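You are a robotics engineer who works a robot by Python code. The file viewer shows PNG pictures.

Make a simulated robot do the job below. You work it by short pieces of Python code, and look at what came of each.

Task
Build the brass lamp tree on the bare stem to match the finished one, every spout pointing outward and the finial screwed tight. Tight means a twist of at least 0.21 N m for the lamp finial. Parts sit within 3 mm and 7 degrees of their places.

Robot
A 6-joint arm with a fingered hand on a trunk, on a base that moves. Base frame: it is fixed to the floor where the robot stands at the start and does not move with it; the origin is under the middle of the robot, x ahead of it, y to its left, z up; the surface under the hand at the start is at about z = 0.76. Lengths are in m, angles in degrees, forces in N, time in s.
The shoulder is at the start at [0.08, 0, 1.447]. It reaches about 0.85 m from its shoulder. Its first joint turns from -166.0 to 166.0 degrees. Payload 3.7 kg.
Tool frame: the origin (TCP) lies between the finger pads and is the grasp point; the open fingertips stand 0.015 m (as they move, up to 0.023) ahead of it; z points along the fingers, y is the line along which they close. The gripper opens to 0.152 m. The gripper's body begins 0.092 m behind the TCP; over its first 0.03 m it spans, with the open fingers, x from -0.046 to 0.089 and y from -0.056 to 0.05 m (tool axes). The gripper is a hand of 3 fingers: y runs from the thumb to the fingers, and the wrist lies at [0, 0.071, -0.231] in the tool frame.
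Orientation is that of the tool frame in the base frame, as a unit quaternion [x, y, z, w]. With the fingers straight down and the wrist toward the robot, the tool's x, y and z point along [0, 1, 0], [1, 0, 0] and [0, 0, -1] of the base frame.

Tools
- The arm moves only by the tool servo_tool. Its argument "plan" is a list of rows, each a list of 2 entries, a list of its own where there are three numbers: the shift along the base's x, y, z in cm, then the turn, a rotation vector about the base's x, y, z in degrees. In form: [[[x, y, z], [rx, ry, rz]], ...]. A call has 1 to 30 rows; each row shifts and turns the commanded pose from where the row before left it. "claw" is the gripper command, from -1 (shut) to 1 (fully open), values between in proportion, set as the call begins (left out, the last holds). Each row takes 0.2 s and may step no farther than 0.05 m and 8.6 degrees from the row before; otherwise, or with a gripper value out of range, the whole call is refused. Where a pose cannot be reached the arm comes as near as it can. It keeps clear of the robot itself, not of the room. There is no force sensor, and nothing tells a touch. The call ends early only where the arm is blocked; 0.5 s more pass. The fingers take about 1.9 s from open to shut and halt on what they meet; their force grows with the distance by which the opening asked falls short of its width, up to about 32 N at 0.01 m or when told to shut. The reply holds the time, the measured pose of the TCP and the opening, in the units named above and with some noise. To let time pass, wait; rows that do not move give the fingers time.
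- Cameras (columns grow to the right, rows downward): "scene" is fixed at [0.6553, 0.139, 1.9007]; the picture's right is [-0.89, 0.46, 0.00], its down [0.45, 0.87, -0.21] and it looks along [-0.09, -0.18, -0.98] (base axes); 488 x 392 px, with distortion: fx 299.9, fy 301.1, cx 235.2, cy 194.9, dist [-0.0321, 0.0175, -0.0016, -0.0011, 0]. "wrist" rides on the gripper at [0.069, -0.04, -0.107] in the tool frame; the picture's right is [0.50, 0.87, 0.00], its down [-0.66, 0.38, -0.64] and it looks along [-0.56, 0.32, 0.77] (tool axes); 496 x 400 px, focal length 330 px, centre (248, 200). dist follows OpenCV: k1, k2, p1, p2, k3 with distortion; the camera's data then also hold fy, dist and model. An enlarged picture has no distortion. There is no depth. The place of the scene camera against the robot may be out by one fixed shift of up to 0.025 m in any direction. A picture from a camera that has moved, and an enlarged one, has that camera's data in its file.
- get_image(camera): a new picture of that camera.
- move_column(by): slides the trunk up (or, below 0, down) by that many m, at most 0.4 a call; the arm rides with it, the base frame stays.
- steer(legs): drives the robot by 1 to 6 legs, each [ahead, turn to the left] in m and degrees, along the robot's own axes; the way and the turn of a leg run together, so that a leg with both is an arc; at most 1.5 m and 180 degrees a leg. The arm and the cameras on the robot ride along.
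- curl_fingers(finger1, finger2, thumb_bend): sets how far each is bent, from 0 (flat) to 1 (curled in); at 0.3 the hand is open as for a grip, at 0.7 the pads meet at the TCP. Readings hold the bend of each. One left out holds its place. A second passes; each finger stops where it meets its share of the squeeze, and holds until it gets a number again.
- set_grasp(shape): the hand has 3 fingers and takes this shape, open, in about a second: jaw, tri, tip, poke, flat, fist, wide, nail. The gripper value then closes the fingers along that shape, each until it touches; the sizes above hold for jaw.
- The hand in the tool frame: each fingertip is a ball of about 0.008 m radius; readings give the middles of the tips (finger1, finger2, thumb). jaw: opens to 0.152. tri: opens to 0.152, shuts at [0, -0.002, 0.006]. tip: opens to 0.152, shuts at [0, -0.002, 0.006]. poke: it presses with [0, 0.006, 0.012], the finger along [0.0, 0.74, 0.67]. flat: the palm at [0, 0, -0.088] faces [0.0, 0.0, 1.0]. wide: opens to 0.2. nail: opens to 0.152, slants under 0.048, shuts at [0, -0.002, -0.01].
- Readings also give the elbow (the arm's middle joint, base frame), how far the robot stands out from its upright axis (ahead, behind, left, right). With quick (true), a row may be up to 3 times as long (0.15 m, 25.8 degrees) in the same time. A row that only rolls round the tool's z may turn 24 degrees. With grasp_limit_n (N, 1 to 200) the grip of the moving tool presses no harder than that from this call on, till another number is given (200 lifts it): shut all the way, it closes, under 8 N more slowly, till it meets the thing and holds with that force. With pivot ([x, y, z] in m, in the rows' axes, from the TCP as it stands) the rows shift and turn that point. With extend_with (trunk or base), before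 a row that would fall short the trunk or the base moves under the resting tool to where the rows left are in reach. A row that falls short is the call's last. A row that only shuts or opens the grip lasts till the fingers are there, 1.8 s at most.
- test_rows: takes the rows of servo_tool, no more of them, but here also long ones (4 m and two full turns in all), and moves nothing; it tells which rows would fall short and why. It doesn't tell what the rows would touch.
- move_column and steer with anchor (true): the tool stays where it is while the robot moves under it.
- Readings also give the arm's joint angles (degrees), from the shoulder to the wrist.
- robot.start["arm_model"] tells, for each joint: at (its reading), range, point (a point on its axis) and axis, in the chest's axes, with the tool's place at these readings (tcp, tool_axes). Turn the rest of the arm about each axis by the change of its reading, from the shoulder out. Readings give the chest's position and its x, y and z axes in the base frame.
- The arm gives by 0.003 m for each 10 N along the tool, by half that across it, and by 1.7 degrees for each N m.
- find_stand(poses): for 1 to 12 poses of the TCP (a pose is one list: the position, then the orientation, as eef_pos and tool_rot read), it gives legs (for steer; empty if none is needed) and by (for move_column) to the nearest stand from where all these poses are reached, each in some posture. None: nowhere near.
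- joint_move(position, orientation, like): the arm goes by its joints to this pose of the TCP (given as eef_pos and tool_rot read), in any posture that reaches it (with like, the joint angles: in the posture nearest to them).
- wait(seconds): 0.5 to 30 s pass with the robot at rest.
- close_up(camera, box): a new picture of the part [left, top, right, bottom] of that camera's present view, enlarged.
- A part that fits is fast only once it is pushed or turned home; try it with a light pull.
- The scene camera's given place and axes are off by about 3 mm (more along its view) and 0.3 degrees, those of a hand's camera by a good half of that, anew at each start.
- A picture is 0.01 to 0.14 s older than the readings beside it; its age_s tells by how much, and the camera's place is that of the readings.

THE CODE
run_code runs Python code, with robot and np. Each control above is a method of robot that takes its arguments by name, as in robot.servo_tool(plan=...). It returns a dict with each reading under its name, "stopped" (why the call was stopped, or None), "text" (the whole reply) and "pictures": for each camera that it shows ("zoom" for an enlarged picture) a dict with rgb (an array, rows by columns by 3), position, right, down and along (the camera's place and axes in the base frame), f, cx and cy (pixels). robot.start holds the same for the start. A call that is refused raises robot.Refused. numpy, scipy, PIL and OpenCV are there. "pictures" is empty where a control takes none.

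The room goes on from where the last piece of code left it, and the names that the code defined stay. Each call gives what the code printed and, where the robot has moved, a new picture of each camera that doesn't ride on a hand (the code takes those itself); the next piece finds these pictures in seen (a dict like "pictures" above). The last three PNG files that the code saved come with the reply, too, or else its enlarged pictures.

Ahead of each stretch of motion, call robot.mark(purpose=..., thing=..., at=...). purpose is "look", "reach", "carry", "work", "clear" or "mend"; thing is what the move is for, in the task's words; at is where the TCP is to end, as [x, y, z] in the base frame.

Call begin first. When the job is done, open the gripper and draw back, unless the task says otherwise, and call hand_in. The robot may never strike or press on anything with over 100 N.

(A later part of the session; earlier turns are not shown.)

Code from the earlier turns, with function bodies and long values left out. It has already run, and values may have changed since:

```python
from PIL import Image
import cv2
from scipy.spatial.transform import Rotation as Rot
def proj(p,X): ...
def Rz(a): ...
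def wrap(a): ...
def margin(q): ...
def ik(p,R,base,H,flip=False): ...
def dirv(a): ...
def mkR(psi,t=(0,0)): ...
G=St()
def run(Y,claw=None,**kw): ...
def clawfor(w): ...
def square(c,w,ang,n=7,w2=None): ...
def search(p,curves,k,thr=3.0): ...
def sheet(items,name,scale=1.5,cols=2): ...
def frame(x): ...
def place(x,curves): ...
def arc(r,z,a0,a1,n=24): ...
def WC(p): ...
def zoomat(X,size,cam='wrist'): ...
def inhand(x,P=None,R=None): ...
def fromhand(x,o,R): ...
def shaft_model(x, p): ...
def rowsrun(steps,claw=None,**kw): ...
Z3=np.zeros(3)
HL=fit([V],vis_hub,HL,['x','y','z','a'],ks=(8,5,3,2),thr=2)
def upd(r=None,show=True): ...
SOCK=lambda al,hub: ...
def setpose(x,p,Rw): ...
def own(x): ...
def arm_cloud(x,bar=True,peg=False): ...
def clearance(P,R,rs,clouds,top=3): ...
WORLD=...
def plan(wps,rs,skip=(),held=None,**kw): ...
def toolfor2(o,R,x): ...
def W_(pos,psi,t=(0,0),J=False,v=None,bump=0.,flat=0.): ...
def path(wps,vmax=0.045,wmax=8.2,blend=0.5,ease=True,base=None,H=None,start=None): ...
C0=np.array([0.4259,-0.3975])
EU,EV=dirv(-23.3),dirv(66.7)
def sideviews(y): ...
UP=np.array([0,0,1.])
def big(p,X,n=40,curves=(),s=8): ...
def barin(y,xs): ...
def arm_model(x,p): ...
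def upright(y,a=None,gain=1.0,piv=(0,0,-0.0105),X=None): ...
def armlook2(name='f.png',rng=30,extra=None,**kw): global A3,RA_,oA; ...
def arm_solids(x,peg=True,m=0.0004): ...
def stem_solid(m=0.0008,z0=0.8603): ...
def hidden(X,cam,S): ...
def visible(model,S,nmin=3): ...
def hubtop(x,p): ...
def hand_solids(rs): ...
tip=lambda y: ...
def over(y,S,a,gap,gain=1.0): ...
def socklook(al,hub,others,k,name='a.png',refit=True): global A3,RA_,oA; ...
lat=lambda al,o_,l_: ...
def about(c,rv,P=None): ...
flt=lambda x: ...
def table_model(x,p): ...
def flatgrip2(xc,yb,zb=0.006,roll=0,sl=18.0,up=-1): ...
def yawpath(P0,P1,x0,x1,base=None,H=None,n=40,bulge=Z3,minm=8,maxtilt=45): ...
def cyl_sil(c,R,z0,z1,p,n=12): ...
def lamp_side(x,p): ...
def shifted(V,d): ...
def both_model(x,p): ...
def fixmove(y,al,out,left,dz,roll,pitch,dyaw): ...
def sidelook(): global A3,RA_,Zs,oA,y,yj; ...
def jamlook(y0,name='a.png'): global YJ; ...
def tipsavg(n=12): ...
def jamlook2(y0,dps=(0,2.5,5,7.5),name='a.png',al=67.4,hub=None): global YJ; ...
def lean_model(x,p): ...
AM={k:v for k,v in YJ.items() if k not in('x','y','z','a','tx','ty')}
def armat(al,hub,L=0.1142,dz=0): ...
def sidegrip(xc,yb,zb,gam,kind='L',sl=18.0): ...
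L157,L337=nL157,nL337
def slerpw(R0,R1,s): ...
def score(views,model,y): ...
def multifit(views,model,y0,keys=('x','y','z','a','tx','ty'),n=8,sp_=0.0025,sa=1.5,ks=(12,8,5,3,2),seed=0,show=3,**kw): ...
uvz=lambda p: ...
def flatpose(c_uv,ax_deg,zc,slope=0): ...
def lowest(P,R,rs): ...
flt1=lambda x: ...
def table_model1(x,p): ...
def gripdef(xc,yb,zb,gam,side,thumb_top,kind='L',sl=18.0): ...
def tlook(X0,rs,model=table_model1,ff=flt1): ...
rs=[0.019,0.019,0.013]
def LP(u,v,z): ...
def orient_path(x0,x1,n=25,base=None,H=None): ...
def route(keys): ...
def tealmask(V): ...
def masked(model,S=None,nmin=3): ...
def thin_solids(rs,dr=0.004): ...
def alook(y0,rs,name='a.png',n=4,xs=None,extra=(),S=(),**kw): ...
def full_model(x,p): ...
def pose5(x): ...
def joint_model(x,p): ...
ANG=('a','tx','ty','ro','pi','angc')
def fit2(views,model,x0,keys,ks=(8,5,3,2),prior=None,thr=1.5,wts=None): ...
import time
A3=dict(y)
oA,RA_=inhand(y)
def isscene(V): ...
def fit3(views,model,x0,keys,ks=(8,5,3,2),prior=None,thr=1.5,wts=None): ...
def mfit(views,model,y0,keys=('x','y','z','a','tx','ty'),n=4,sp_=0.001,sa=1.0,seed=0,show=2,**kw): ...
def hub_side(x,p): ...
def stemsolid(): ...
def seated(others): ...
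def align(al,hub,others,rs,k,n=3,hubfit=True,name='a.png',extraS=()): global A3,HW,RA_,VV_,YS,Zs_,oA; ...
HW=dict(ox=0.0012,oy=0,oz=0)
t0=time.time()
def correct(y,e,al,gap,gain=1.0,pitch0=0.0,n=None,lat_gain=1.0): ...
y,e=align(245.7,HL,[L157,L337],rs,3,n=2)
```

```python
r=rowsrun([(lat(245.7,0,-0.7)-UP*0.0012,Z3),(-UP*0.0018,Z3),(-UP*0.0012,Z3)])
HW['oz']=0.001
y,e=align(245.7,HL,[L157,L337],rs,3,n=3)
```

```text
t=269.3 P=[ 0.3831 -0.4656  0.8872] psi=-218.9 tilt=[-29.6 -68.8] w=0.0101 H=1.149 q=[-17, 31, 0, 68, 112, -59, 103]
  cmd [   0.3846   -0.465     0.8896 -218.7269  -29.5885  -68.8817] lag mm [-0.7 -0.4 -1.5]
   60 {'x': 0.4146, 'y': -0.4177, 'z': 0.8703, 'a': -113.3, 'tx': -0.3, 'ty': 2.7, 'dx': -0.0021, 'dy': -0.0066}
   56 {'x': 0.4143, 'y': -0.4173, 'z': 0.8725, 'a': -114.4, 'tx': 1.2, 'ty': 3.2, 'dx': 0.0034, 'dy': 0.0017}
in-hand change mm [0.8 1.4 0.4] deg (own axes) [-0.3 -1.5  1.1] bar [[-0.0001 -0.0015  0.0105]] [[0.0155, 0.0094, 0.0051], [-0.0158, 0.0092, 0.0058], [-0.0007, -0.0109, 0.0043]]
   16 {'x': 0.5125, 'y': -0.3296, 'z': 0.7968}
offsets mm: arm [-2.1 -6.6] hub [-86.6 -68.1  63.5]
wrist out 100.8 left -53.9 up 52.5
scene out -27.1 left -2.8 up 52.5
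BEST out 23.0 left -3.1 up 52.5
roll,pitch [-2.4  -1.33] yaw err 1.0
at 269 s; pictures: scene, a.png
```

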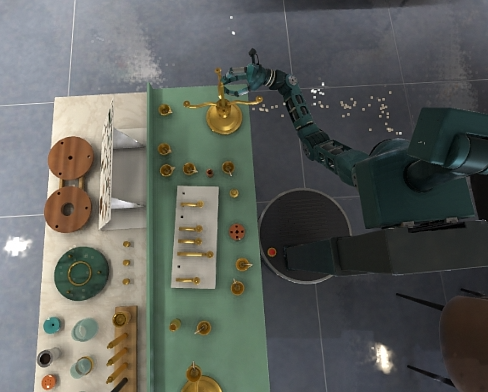

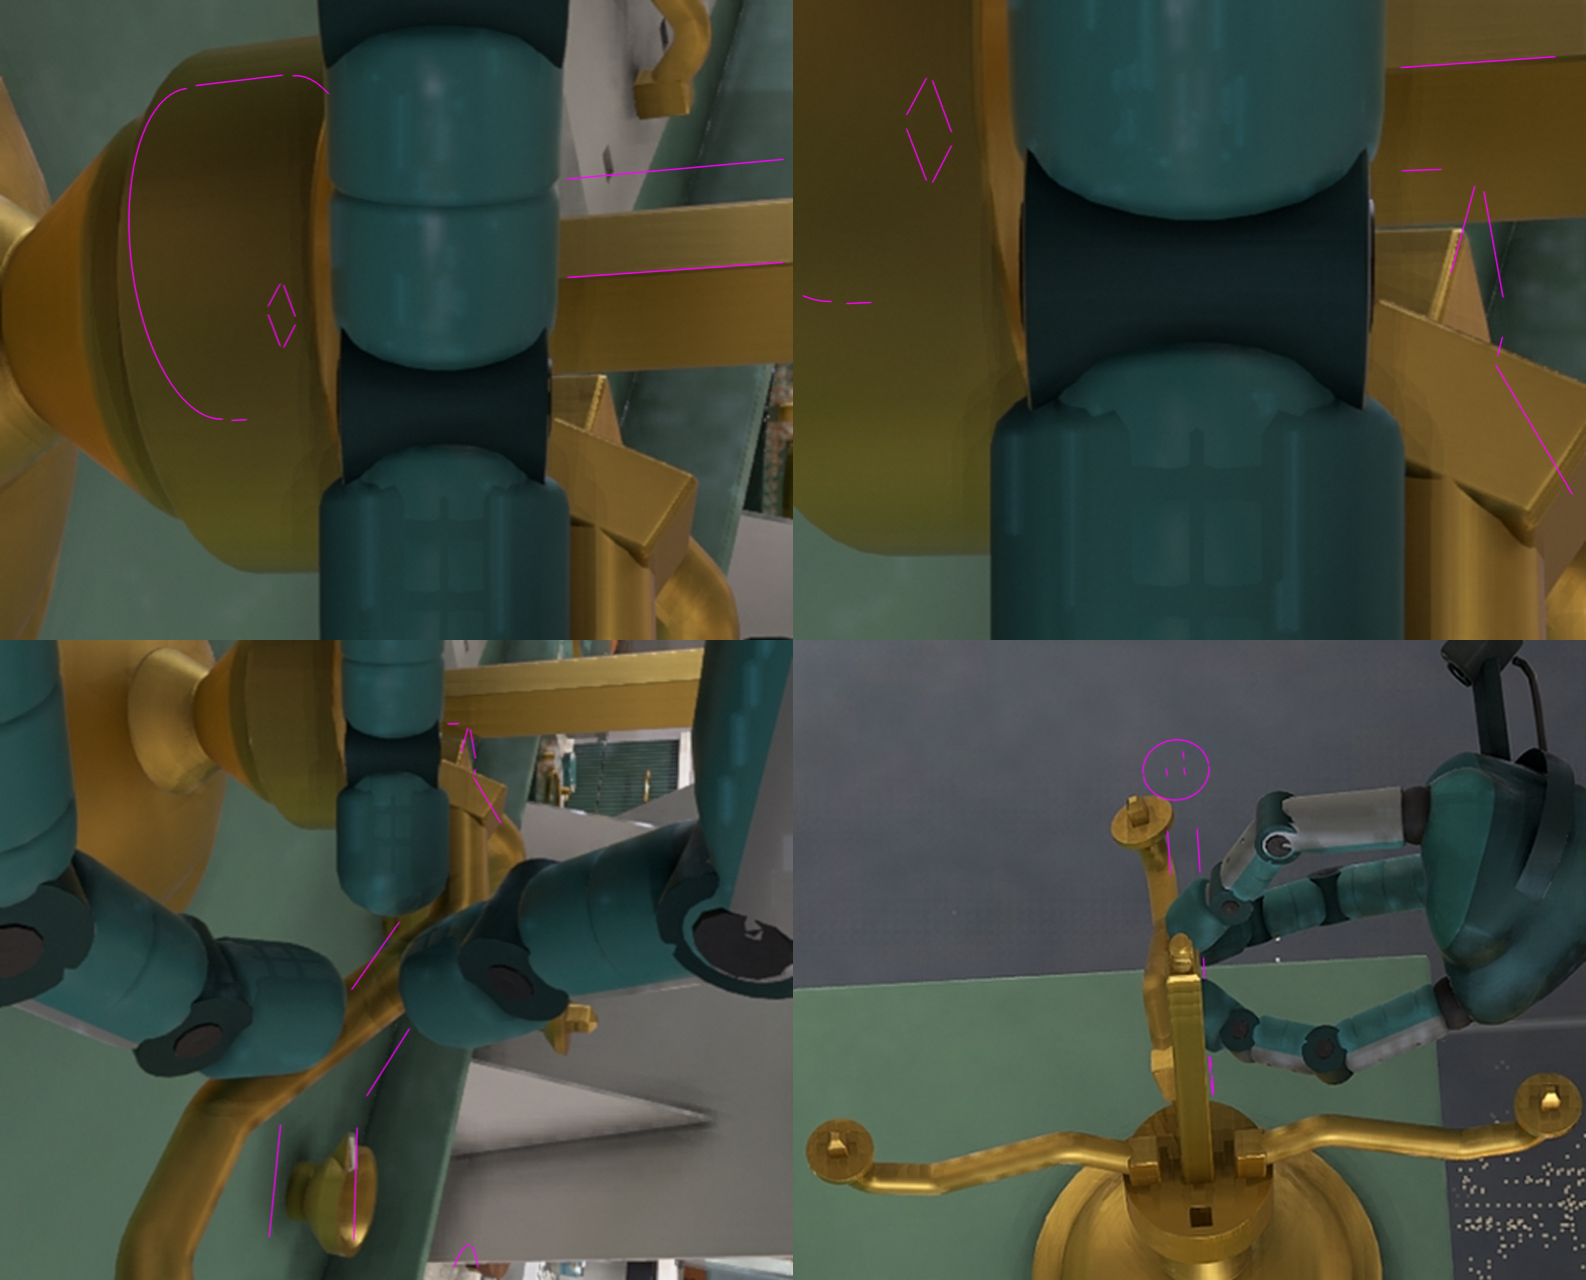

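```python
upd();Wc=WC(G.W);HW.update(ox=0.0013,oy=-0.0007,oz=0.001)
S_=SOCK(245.7,HL);Zs=zoomat(S_+np.r_[dirv(245.7)*0.055,0.01],0.19,'scene')
VV=[zoomat(S_+np.r_[dirv(245.7)*0.02+EU*0.01,0.02],0.09),zoomat(S_+np.r_[dirv(245.7)*0.1+EU*0.02,0.0],0.12)]
rs=[0.018,0.018,0.011];hubS=[('b',np.r_[C0,0.8603],Rz(HL['a']),np.array([-.028,-.028,-0.03]),np.array([.028,.028,0.0015]))]
m=masked(full_model,thin_solids(rs)+stemsolid()+hubS);res=[]
for ro,pi in ((-15,12),(-20,15),(-25,15),(-20,22),(-25,22),(-15,20)):
    R2=Rz(245.7)@Rot.from_rotvec([ro,pi,0],degrees=True).as_matrix();y=setpose(AM,S_+[-0.0013,0.0007,-0.001]-R2@[0,0,-0.021],R2)
    y=fit3([Wc]+VV+[Zs],m,dict(y,dx=0.0013,dy=-0.0007),['x','y','z','a','tx','ty'],ks=(20,14,8,5,3,2));res.append(y)
res.sort(key=lambda t:-t['sc'])
for y in res[:4]:
    e_=tip(y)+[0.0013,-0.0007,-0.001]-S_;print(round(y['sc']),'out %.1f left %.1f up %.1f'%(e_[:2]@dirv(245.7)*1e3,e_[:2]@dirv(335.7)*1e3,e_[2]*1e3),round(y['a']%360,1),own(y))
y=res[0];YJ=dict(y);print(barin(y,[0.0284,0.042,0.057,0.072,0.0825]),G.last['fingertips'])
ys=dict(y,x=y['x']+0.0013,y=y['y']-0.0007)
sheet([(Wc,m(y,Wc)),(VV[0],m(y,VV[0])),(VV[1],m(y,VV[1])),(Zs,m(ys,Zs))],'a.png',scale=1.7)
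Image.fromarray(big(Zs,S_+np.r_[dirv(245.7)*0.04,0.02],110,s=5)).save('b.png')
```

```text
t=269.3 P=[ 0.3831 -0.4656  0.8872] psi=-218.9 tilt=[-29.6 -68.8] w=0.0101 H=1.149 q=[-17, 31, 0, 68, 112, -59, 103]
168 out -0.4 left 0.1 up -4.0 248.8 [-15.51  18.01]
165 out -0.4 left 0.0 up -3.9 248.8 [-15.7   18.03]
162 out -0.2 left -0.8 up -3.6 248.9 [-17.27  17.99]
102 out -3.8 left -0.4 up 1.2 249.0 [-16.03  16.59]
[[-0.0207 -0.0026  0.0215]
 [-0.0073  0.0021  0.0224]
 [ 0.0076  0.0074  0.0233]
 [ 0.0224  0.0127  0.0243]
 [ 0.0328  0.0164  0.025 ]] [[0.0155, 0.0094, 0.0051], [-0.0158, 0.0092, 0.0058], [-0.0007, -0.0109, 0.0043]]
at 269 s; pictures: a.png, b.png
```

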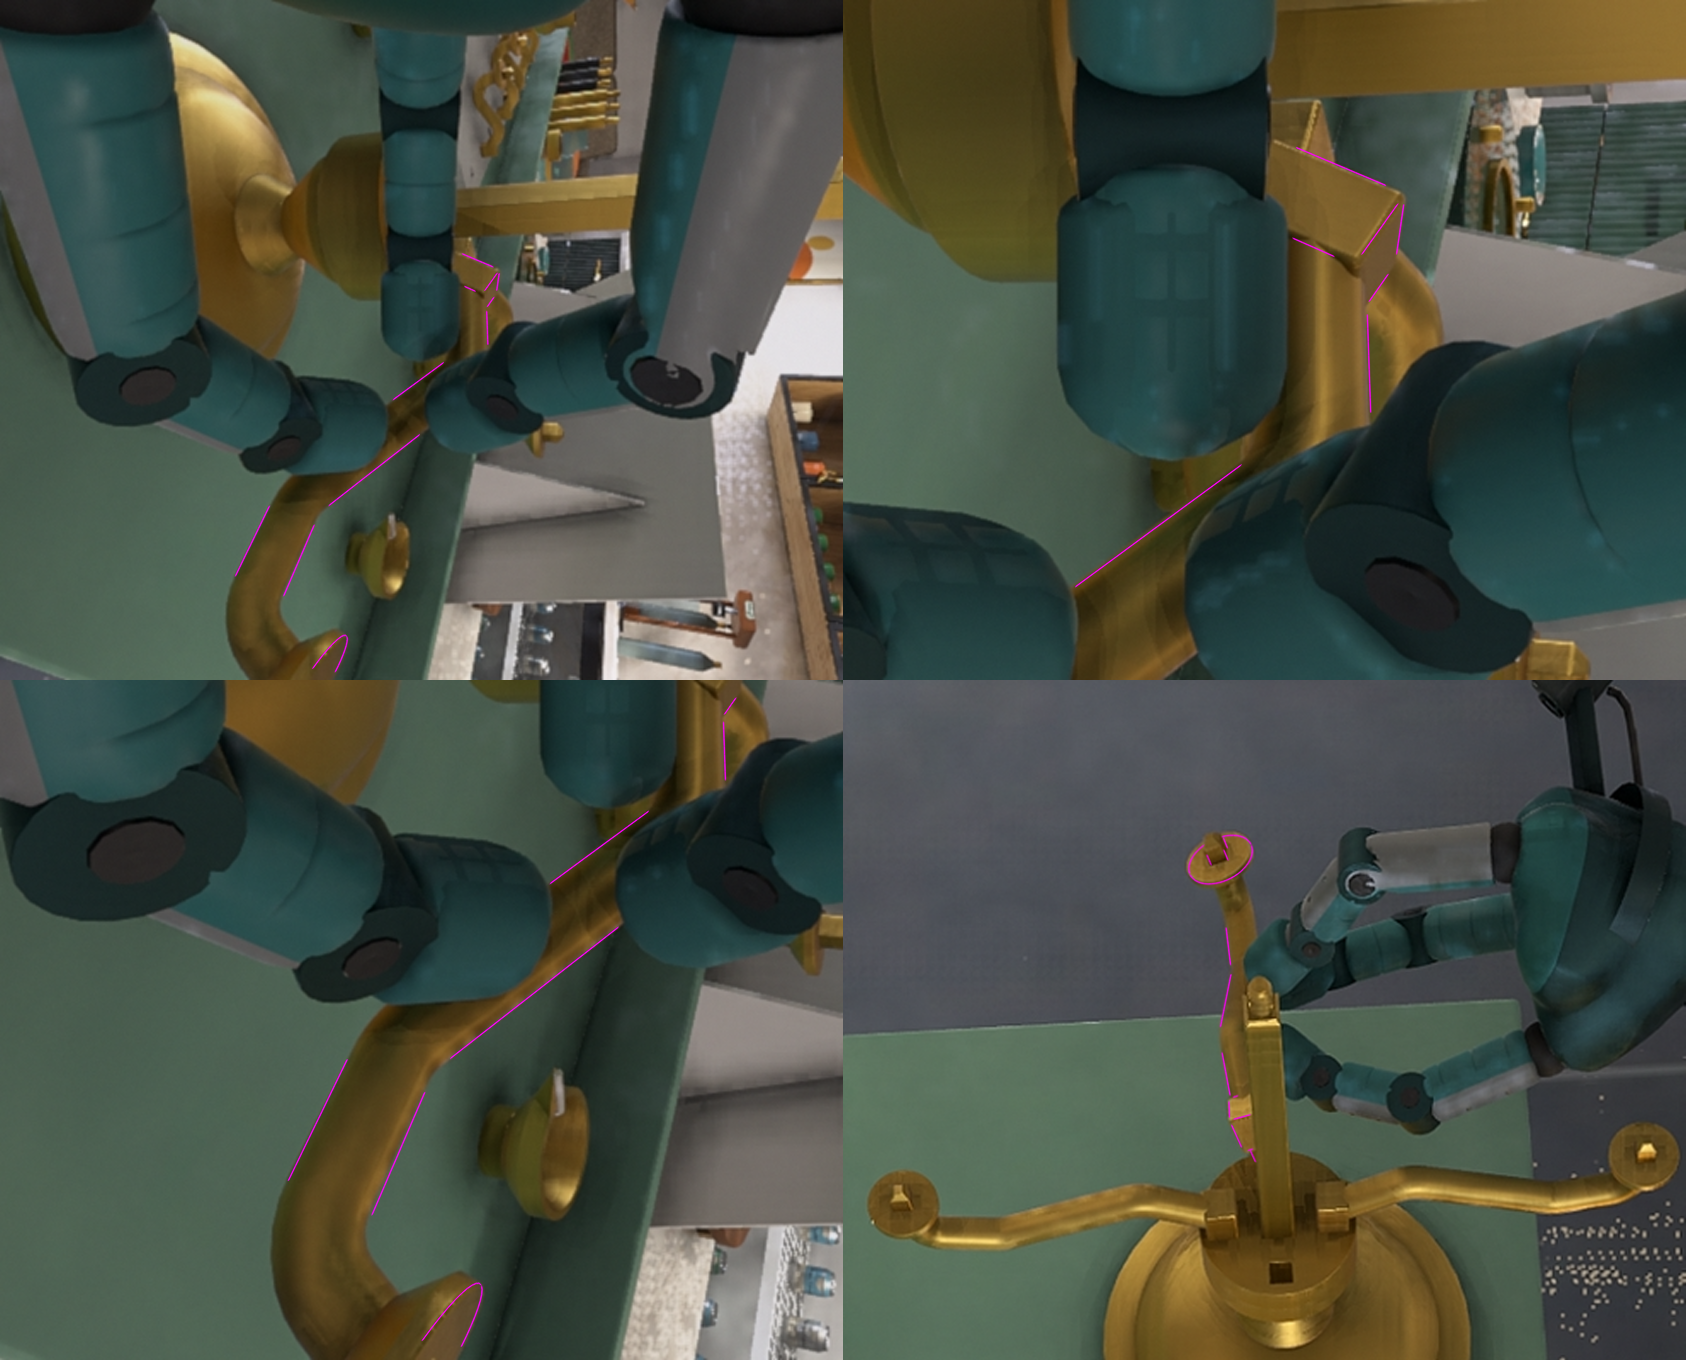

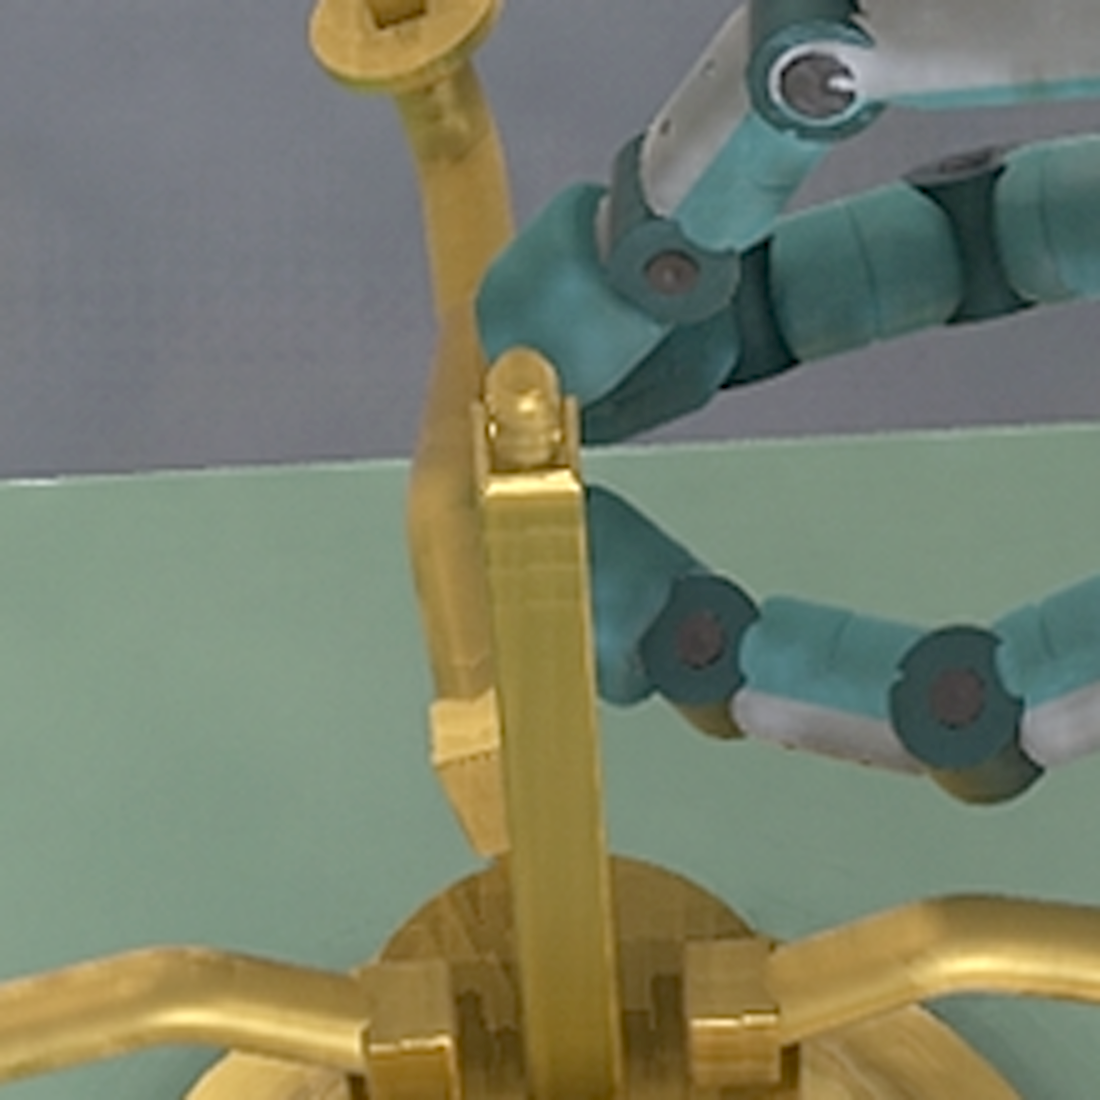

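```python
yw={k:v for k,v in YJ.items() if k not in('dx','dy')};WORLD['a6']=arm_cloud(yw,peg=True)
oG,RG=gripdef(0.058,-0.0035,0.0072,3,1,1)
Pg,psg,tg=toolfor2(oG,RG,yw);Rg=mkR(psg,tg);dc=G.cmd[:3]-G.P;print(uvz(Pg),psg,tg,Rg.round(2),dc)
rs=[0.024]*3
Ppre=Pg+Rg@[0,0,-0.018]
Y,ok,c_=plan([W_(Ppre+dc,psg,tg),W_(Pg+dc,psg,tg,v=0.009)],rs,wmax=8,blend=0.3)
for y_ in Y: print(uvz(y_[:3]),y_[3:].round(0),clearance(y_[:3]-dc,mkR(y_[3],y_[4:]),rs,{k:WORLD[k] for k in('a6','hubL','L157','stem')},3))
for dz in (0.016,0.008,0):
    Pi,psi_,ti=toolfor2(oG,RG,armat(245.7,HL,dz=dz));print(dz,margin(ik(Pi,mkR(psi_,ti),G.base,G.H)),clearance(Pi,mkR(psi_,ti),[0.025,0.025,0.012],{k:WORLD[k] for k in('hubL','L157','stem','foot')},3))
print(clawfor(2*(0.024-0.008)))
```

```text
u -0.0003 v -0.0843 z 0.8712 -233.77444406271104 [-20.8966 -69.2585] [[-0.41 -0.06  0.91]
 [-0.71  0.65 -0.28]
 [-0.57 -0.76 -0.3 ]] [0.0014 0.0006 0.0024]
rows 6 min margin 44.6 end margin 46.1 max joint step 9.2 max tilt 75.0
  clear mm [(0.4, 'a6', 'f1t', 6), (9.3, 'L157', 'f2p', 1), (22.0, 'hubL', 'f2m', 6)]
u -0.0113 v -0.0783 z 0.8896 [-219.  -30.  -69.] [(4.4, 'f1t', 'a6'), (6.1, 'f2t', 'a6'), (8.9, 'f1d', 'a6')]
u -0.0122 v -0.0796 z 0.8878 [-221.  -28.  -69.] [(4.9, 'f1t', 'a6'), (7.3, 'f2t', 'a6'), (9.4, 'f1d', 'a6')]
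u -0.0139 v -0.0820 z 0.8840 [-227.  -25.  -69.] [(6.9, 'f1t', 'a6'), (9.4, 'f2t', 'a6'), (11.3, 'f1d', 'a6')]
u -0.0154 v -0.0844 z 0.8801 [-232.  -22.  -69.] [(9.7, 'f1t', 'a6'), (10.4, 'f2t', 'a6'), (13.9, 'f1d', 'a6')]
u -0.0086 v -0.0843 z 0.8766 [-234.  -21.  -69.] [(5.5, 'f1t', 'a6'), (5.5, 'f2t', 'a6'), (9.0, 'f2d', 'a6')]
u -0.0023 v -0.0836 z 0.8746 [-234.  -21.  -69.] [(2.5, 'f1t', 'a6'), (2.5, 'f2t', 'a6'), (4.8, 'f2d', 'a6')]
u 0.0009 v -0.0833 z 0.8736 [-234.  -21.  -69.] [(2.0, 'f1t', 'a6'), (2.0, 'f2t', 'a6'), (3.3, 'f2d', 'a6')]
0.016 32.98223795542236 [(6.3, 'f2p', 'L157'), (9.8, 'f2m', 'L157'), (17.4, 'palm', 'L157')]
0.008 32.25046884595011 [(8.7, 'f2p', 'L157'), (12.2, 'f2m', 'L157'), (12.4, 'f2m', 'hubL')]
0 31.53980859281191 [(8.2, 'f2m', 'hubL'), (9.2, 'f2d', 'hubL'), (12.7, 'f2p', 'L157')]
-0.5789473684210527
at 269 s; pictures: none, as the robot has not moved
```

```python
robot.mark(purpose='mend',thing='long arm',at=[float(v) for v in Pg])
dd=dc*0.7+Rg@[0,0.0005,0]
Y=path([W_(Ppre+dd,psg,tg),W_(Pg+dd,psg,tg,v=0.009)],wmax=8,blend=0.3)
r=run(Y,claw=-0.579);print(r['fingertips'])
def jlook(y0,rs,S=(),n=3,name='a.png',xs=None,off_prior=0.8):
    xs=xs or ((0.037,0.058,0.079) if y0['L']>0.1 else (0.019,0.031,0.043))
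    Wc=WC(G.W);VV=sideviews(y0) if y0['L']>0.1 else shortviews(y0);o,R=frame(y0);Zs=zoomat(o+R@[y0['L']*0.45,0,0.01],0.19,'scene')
    m=masked(full_model,thin_solids(rs)+list(S))
    y=mfit([Wc]+VV+[Zs],m,dict(y0,dx=HW['ox'],dy=HW['oy']),keys=('x','y','z','a','tx','ty','dx','dy'),n=n,sp_=0.001,sa=0.8,ks=(10,6,4,3,2),wts=[1,1,1,1,1.5])
    ys=dict(y,x=y['x']+y['dx'],y=y['y']+y['dy']);y.pop('dx');y.pop('dy')
    print('moved mm',((frame(y)[0]-frame(y0)[0])*1e3).round(1),'deg',Rot.from_matrix(frame(y)[1]@frame(y0)[1].T).as_rotvec(degrees=True).round(1),'own',own(y),'a',round(y['a']%360,1));print(barin(y,xs),G.last['fingertips'])
    sheet([(Wc,m(y,Wc)),(VV[0],m(y,VV[0])),(VV[2],m(y,VV[2])),(Zs,m(ys,Zs))],name,scale=1.6);return y
y=jlook(yw,rs,stemsolid()+hubS)
```

```text
t=270.8 P=[ 0.394  -0.4736  0.8712] psi=-233.7 tilt=[-20.9 -69.3] w=0.0323 H=1.149 q=[-18, 34, 0, 64, 103, -52, 125]
[[0.0216, 0.0136, 0.0046], [-0.0203, 0.0118, 0.0058], [-0.0002, -0.0245, 0.0066]]
   62 {'x': 0.4214, 'y': -0.4235, 'z': 0.8768, 'a': -112.6, 'tx': 23.2, 'ty': 10.8, 'dx': -0.0018, 'dy': 0.0075}
   58 {'x': 0.4215, 'y': -0.4237, 'z': 0.8757, 'a': -112.2, 'tx': 22.5, 'ty': 11.5, 'dx': -0.0074, 'dy': 0.0018}
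moved mm [ 2.  -0.3  0.3] deg [ 0.6  3.3 -0.8] own [-18.89  17.22] a 247.4
[[-0.0214 -0.0049  0.0077]
 [ 0.0006 -0.005   0.0066]
 [ 0.0227 -0.005   0.0055]] [[0.0216, 0.0136, 0.0046], [-0.0203, 0.0118, 0.0058], [-0.0002, -0.0245, 0.0066]]
at 271 s; pictures: scene, a.png
```

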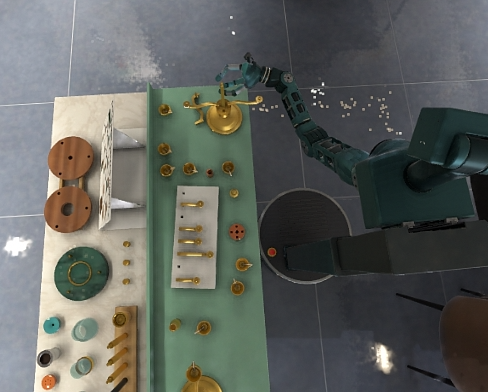

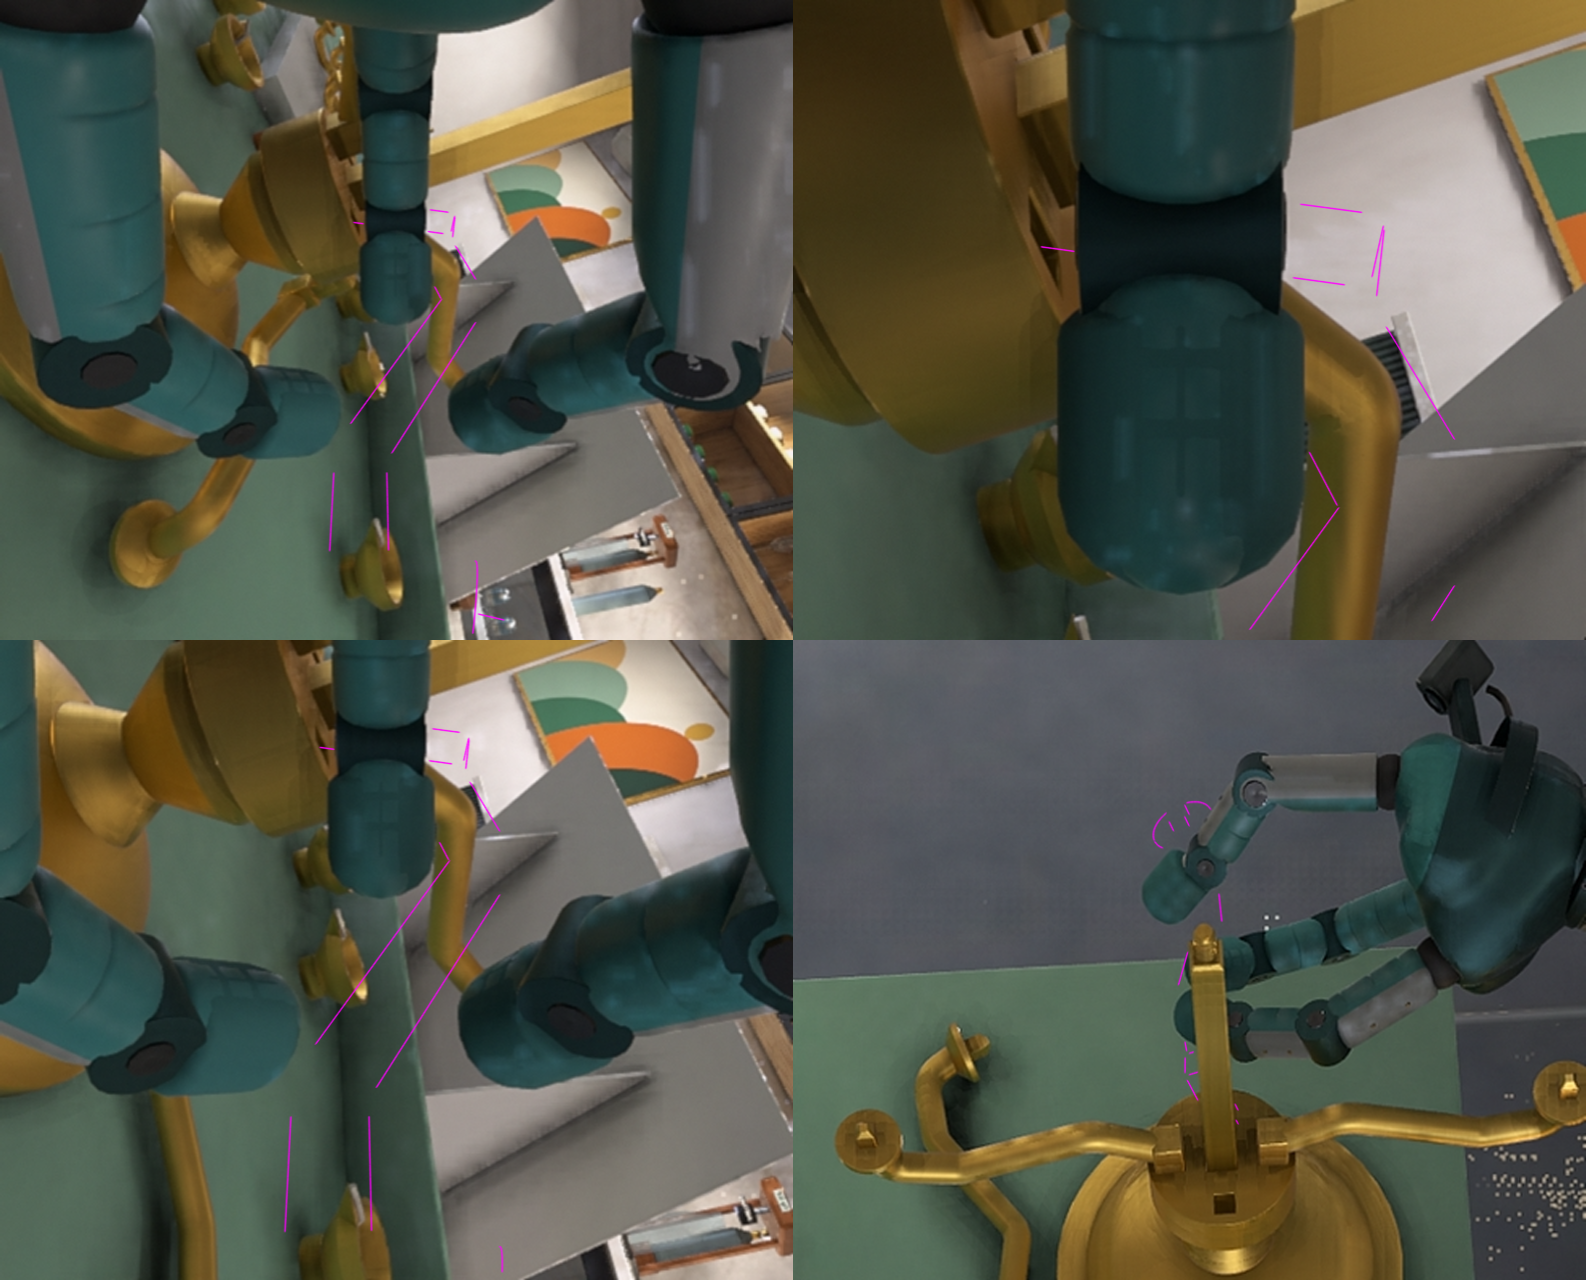

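```python
upd();Wc=WC(G.W)
Zs=zoomat(np.r_[C0+0.09*EU-0.03*EV,0.77],0.25,'scene');Zb=zoomat(np.r_[C0+0.06*EV+0.08*EU,0.77],0.55,'scene')
sheet([Zs,Zb,Wc,zoomat(np.r_[C0+0.09*EU-0.03*EV,0.77],0.2)],'a.png',scale=1.7)
```

```text
t=270.8 P=[ 0.3937 -0.4736  0.8712] psi=-233.8 tilt=[-20.9 -69.3] w=0.0323 H=1.149 q=[-18, 34, 0, 64, 103, -52, 125]
at 271 s; pictures: a.png
```

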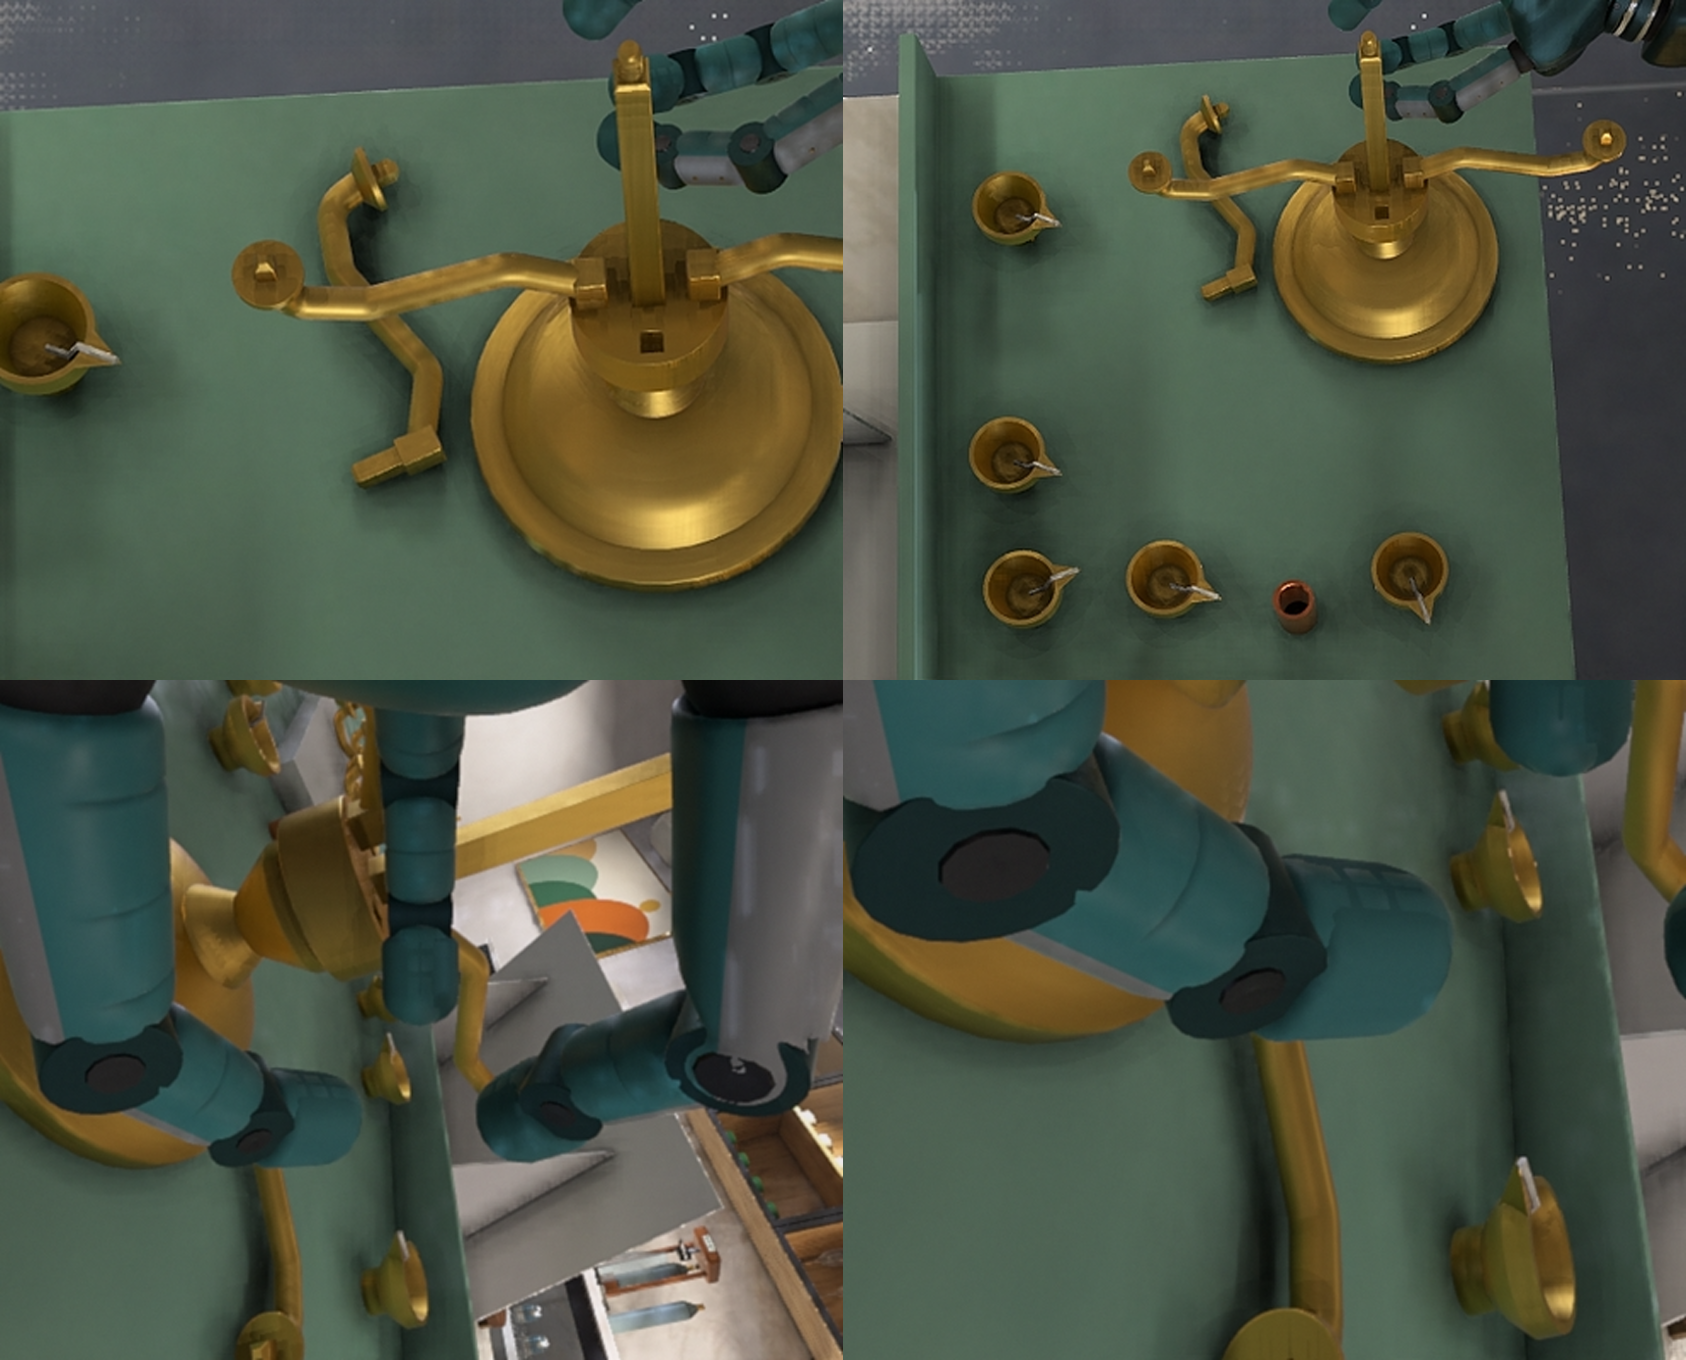

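```python
import os,glob
fs=sorted(glob.glob('*.png'),key=os.path.getmtime);print(len(fs),fs[:5],fs[-30:])
print([f for f in os.listdir('.') if not f.endswith('.png')][:20])
```

```text
29 ['s0.png', 'w0.png', 'z0.png', 'za.png', 'zb.png'] ['s0.png', 'w0.png', 'z0.png', 'za.png', 'zb.png', 'zc.png', 'zd.png', 'ze.png', 'zf.png', 'wa.png', 'wb.png', 'wc.png', 'zg.png', 'zh.png', 'wd.png', 'zi.png', 'zj.png', 'w1.png', 'w2.png', 'r1.png', 'r2.png', 'r3.png', 'r4.png', 'r5.png', 'g.png', 'f.png', 'c.png', 'b.png', 'a.png']
['now.json', '.link', '.new', '.mark', '.shown', 'printed.txt', 'pics']
at 271 s; pictures: none, as the robot has not moved
```

```python
fs=sorted(glob.glob('pics/*.png'),key=os.path.getmtime);print(len(fs),fs[:3],fs[-12:])
ws=[f for f in fs if 'wrist' in f];print(len(ws),[os.path.basename(f).split('_')[0] for f in ws])
im=Image.open(ws[-1]);print(im.info)
```

```text
822 ['pics/001_scene.png', 'pics/786_zoom.png', 'pics/944_zoom.png'] ['pics/305_zoom.png', 'pics/785_scene.png', 'pics/724_zoom.png', 'pics/960_wrist.png', 'pics/463_zoom.png', 'pics/185_wrist.png', 'pics/833_zoom.png', 'pics/555_scene.png', 'pics/723_zoom.png', 'pics/640_zoom.png', 'pics/035_wrist.png', 'pics/123_zoom.png']
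171 ['370', '122', '669', '157', '768', '462', '520', '838', '739', '422', '390', '511', '450', '405', '091', '868', '388', '118', '333', '762', '699', '313', '594', '020', '780', '067', '191', '542', '820', '568', '629', '033', '106', '335', '965', '143', '601', '582', '934', '073', '912', '327', '573', '707', '077', '219', '855', '148', '262', '570', '553', '275', '065', '505', '376', '367', '923', '209', '705', '877', '360', '883', '084', '424', '671', '532', '260', '338', '382', '408', '013', '112', '685', '691', '479', '547', '061', '362', '503', '294', '416', '713', '565', '217', '850', '606', '343', '000', '645', '031', '748', '019', '831', '268', '874', '171', '440', '811', '636', '517', '150', '497', '872', '895', '693', '197', '524', '014', '179', '611', '587', '596', '351', '012', '003', '347', '730', '248', '677', '468', '250', '683', '474', '537', '456', '486', '022', '622', '345', '484', '943', '021', '826', '952', '120', '229', '165', '667', '099', '772', '130', '818', '017', '015', '720', '016', '812', '756', '844', '798', '211', '489', '207', '414', '433', '088', '018', '971', '559', '011', '477', '128', '863', '654', '059', '889', '561', '396', '960', '185', '035']
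{}
at 271 s; pictures: none, as the robot has not moved
```

```python
ws=sorted(glob.glob('pics/*_wrist.png'));num=lambda f:int(os.path.basename(f).split('_')[0])
def contact(files,name,cols=8,w=230,crop=None):
    ims=[]
    for f in files:
        im=np.array(Image.open(f).convert('RGB'))[::-1,::-1]
        if crop: im=im[crop[1]:crop[3],crop[0]:crop[2]]
        im=cv2.resize(np.ascontiguousarray(im),(w,int(w*im.shape[0]/im.shape[1])),interpolation=cv2.INTER_AREA if w<im.shape[1] else cv2.INTER_CUBIC);cv2.putText(im,str(num(f)),(4,18),0,0.6,(255,255,255),2);ims.append(im)
    while len(ims)%cols: ims.append(ims[0]*0)
    Image.fromarray(np.concatenate([np.concatenate(ims[i:i+cols],1) for i in range(0,len(ims),cols)],0)).save(name)
contact([f for f in ws if 484<=num(f)<=800],'a.png')
```

```text
at 271 s; pictures: a.png
```

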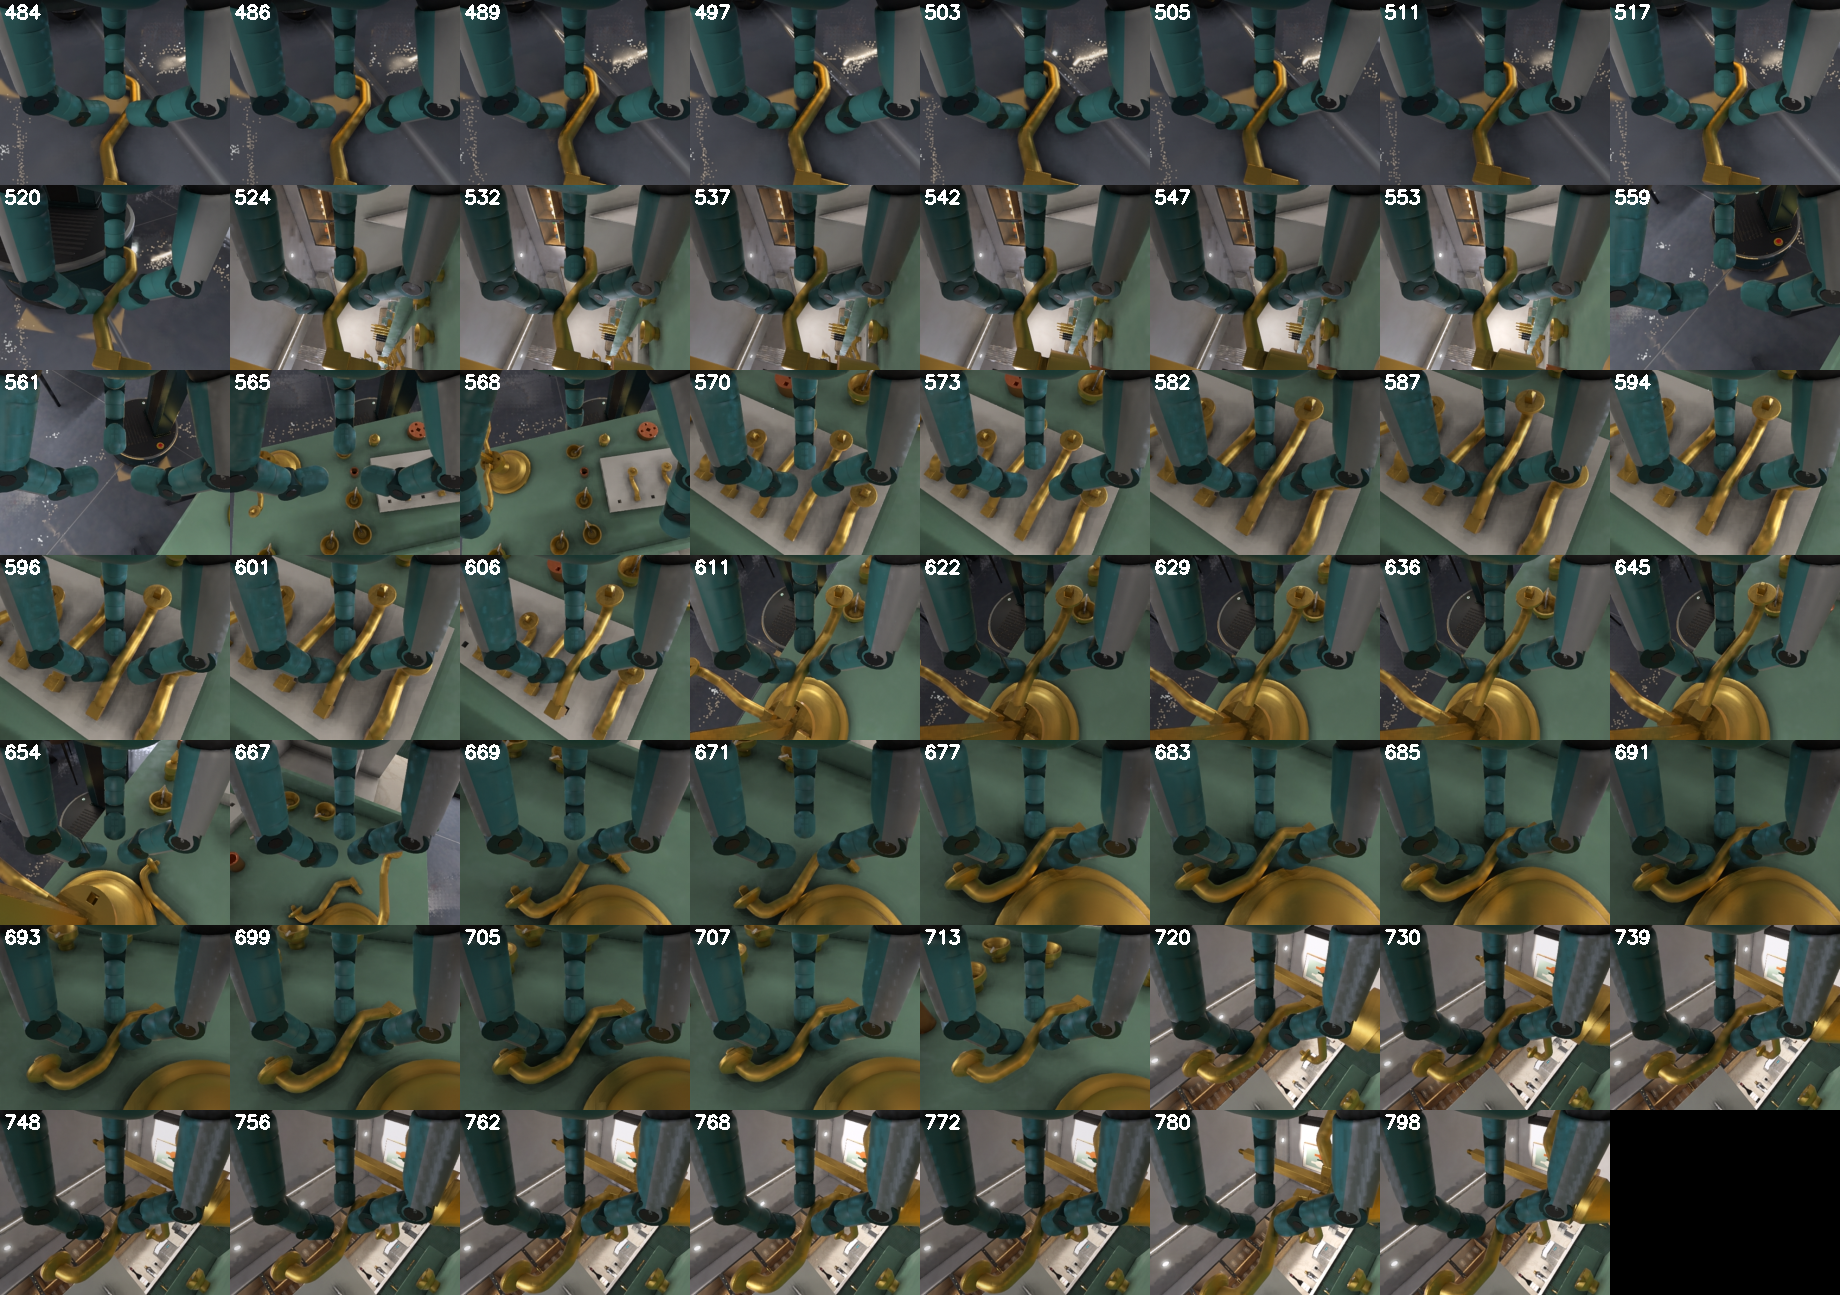

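```python
P_=lambda ns:[f'pics/{n:03d}_wrist.png' for n in ns]
print([num(f) for f in ws if num(f)>860])
contact(P_([524,532,537,542,547,553, 713,720,730,739,748,756]),'a.png',cols=3,w=620,crop=(130,130,460,310))
contact(P_([889,895,912,923,934,943,952,601,606,622,636,645]),'b.png',cols=3,w=620,crop=(130,130,460,310))
```

```text
[863, 868, 872, 874, 877, 883, 889, 895, 912, 923, 934, 943, 952, 960, 965, 971]
at 271 s; pictures: a.png, b.png
```

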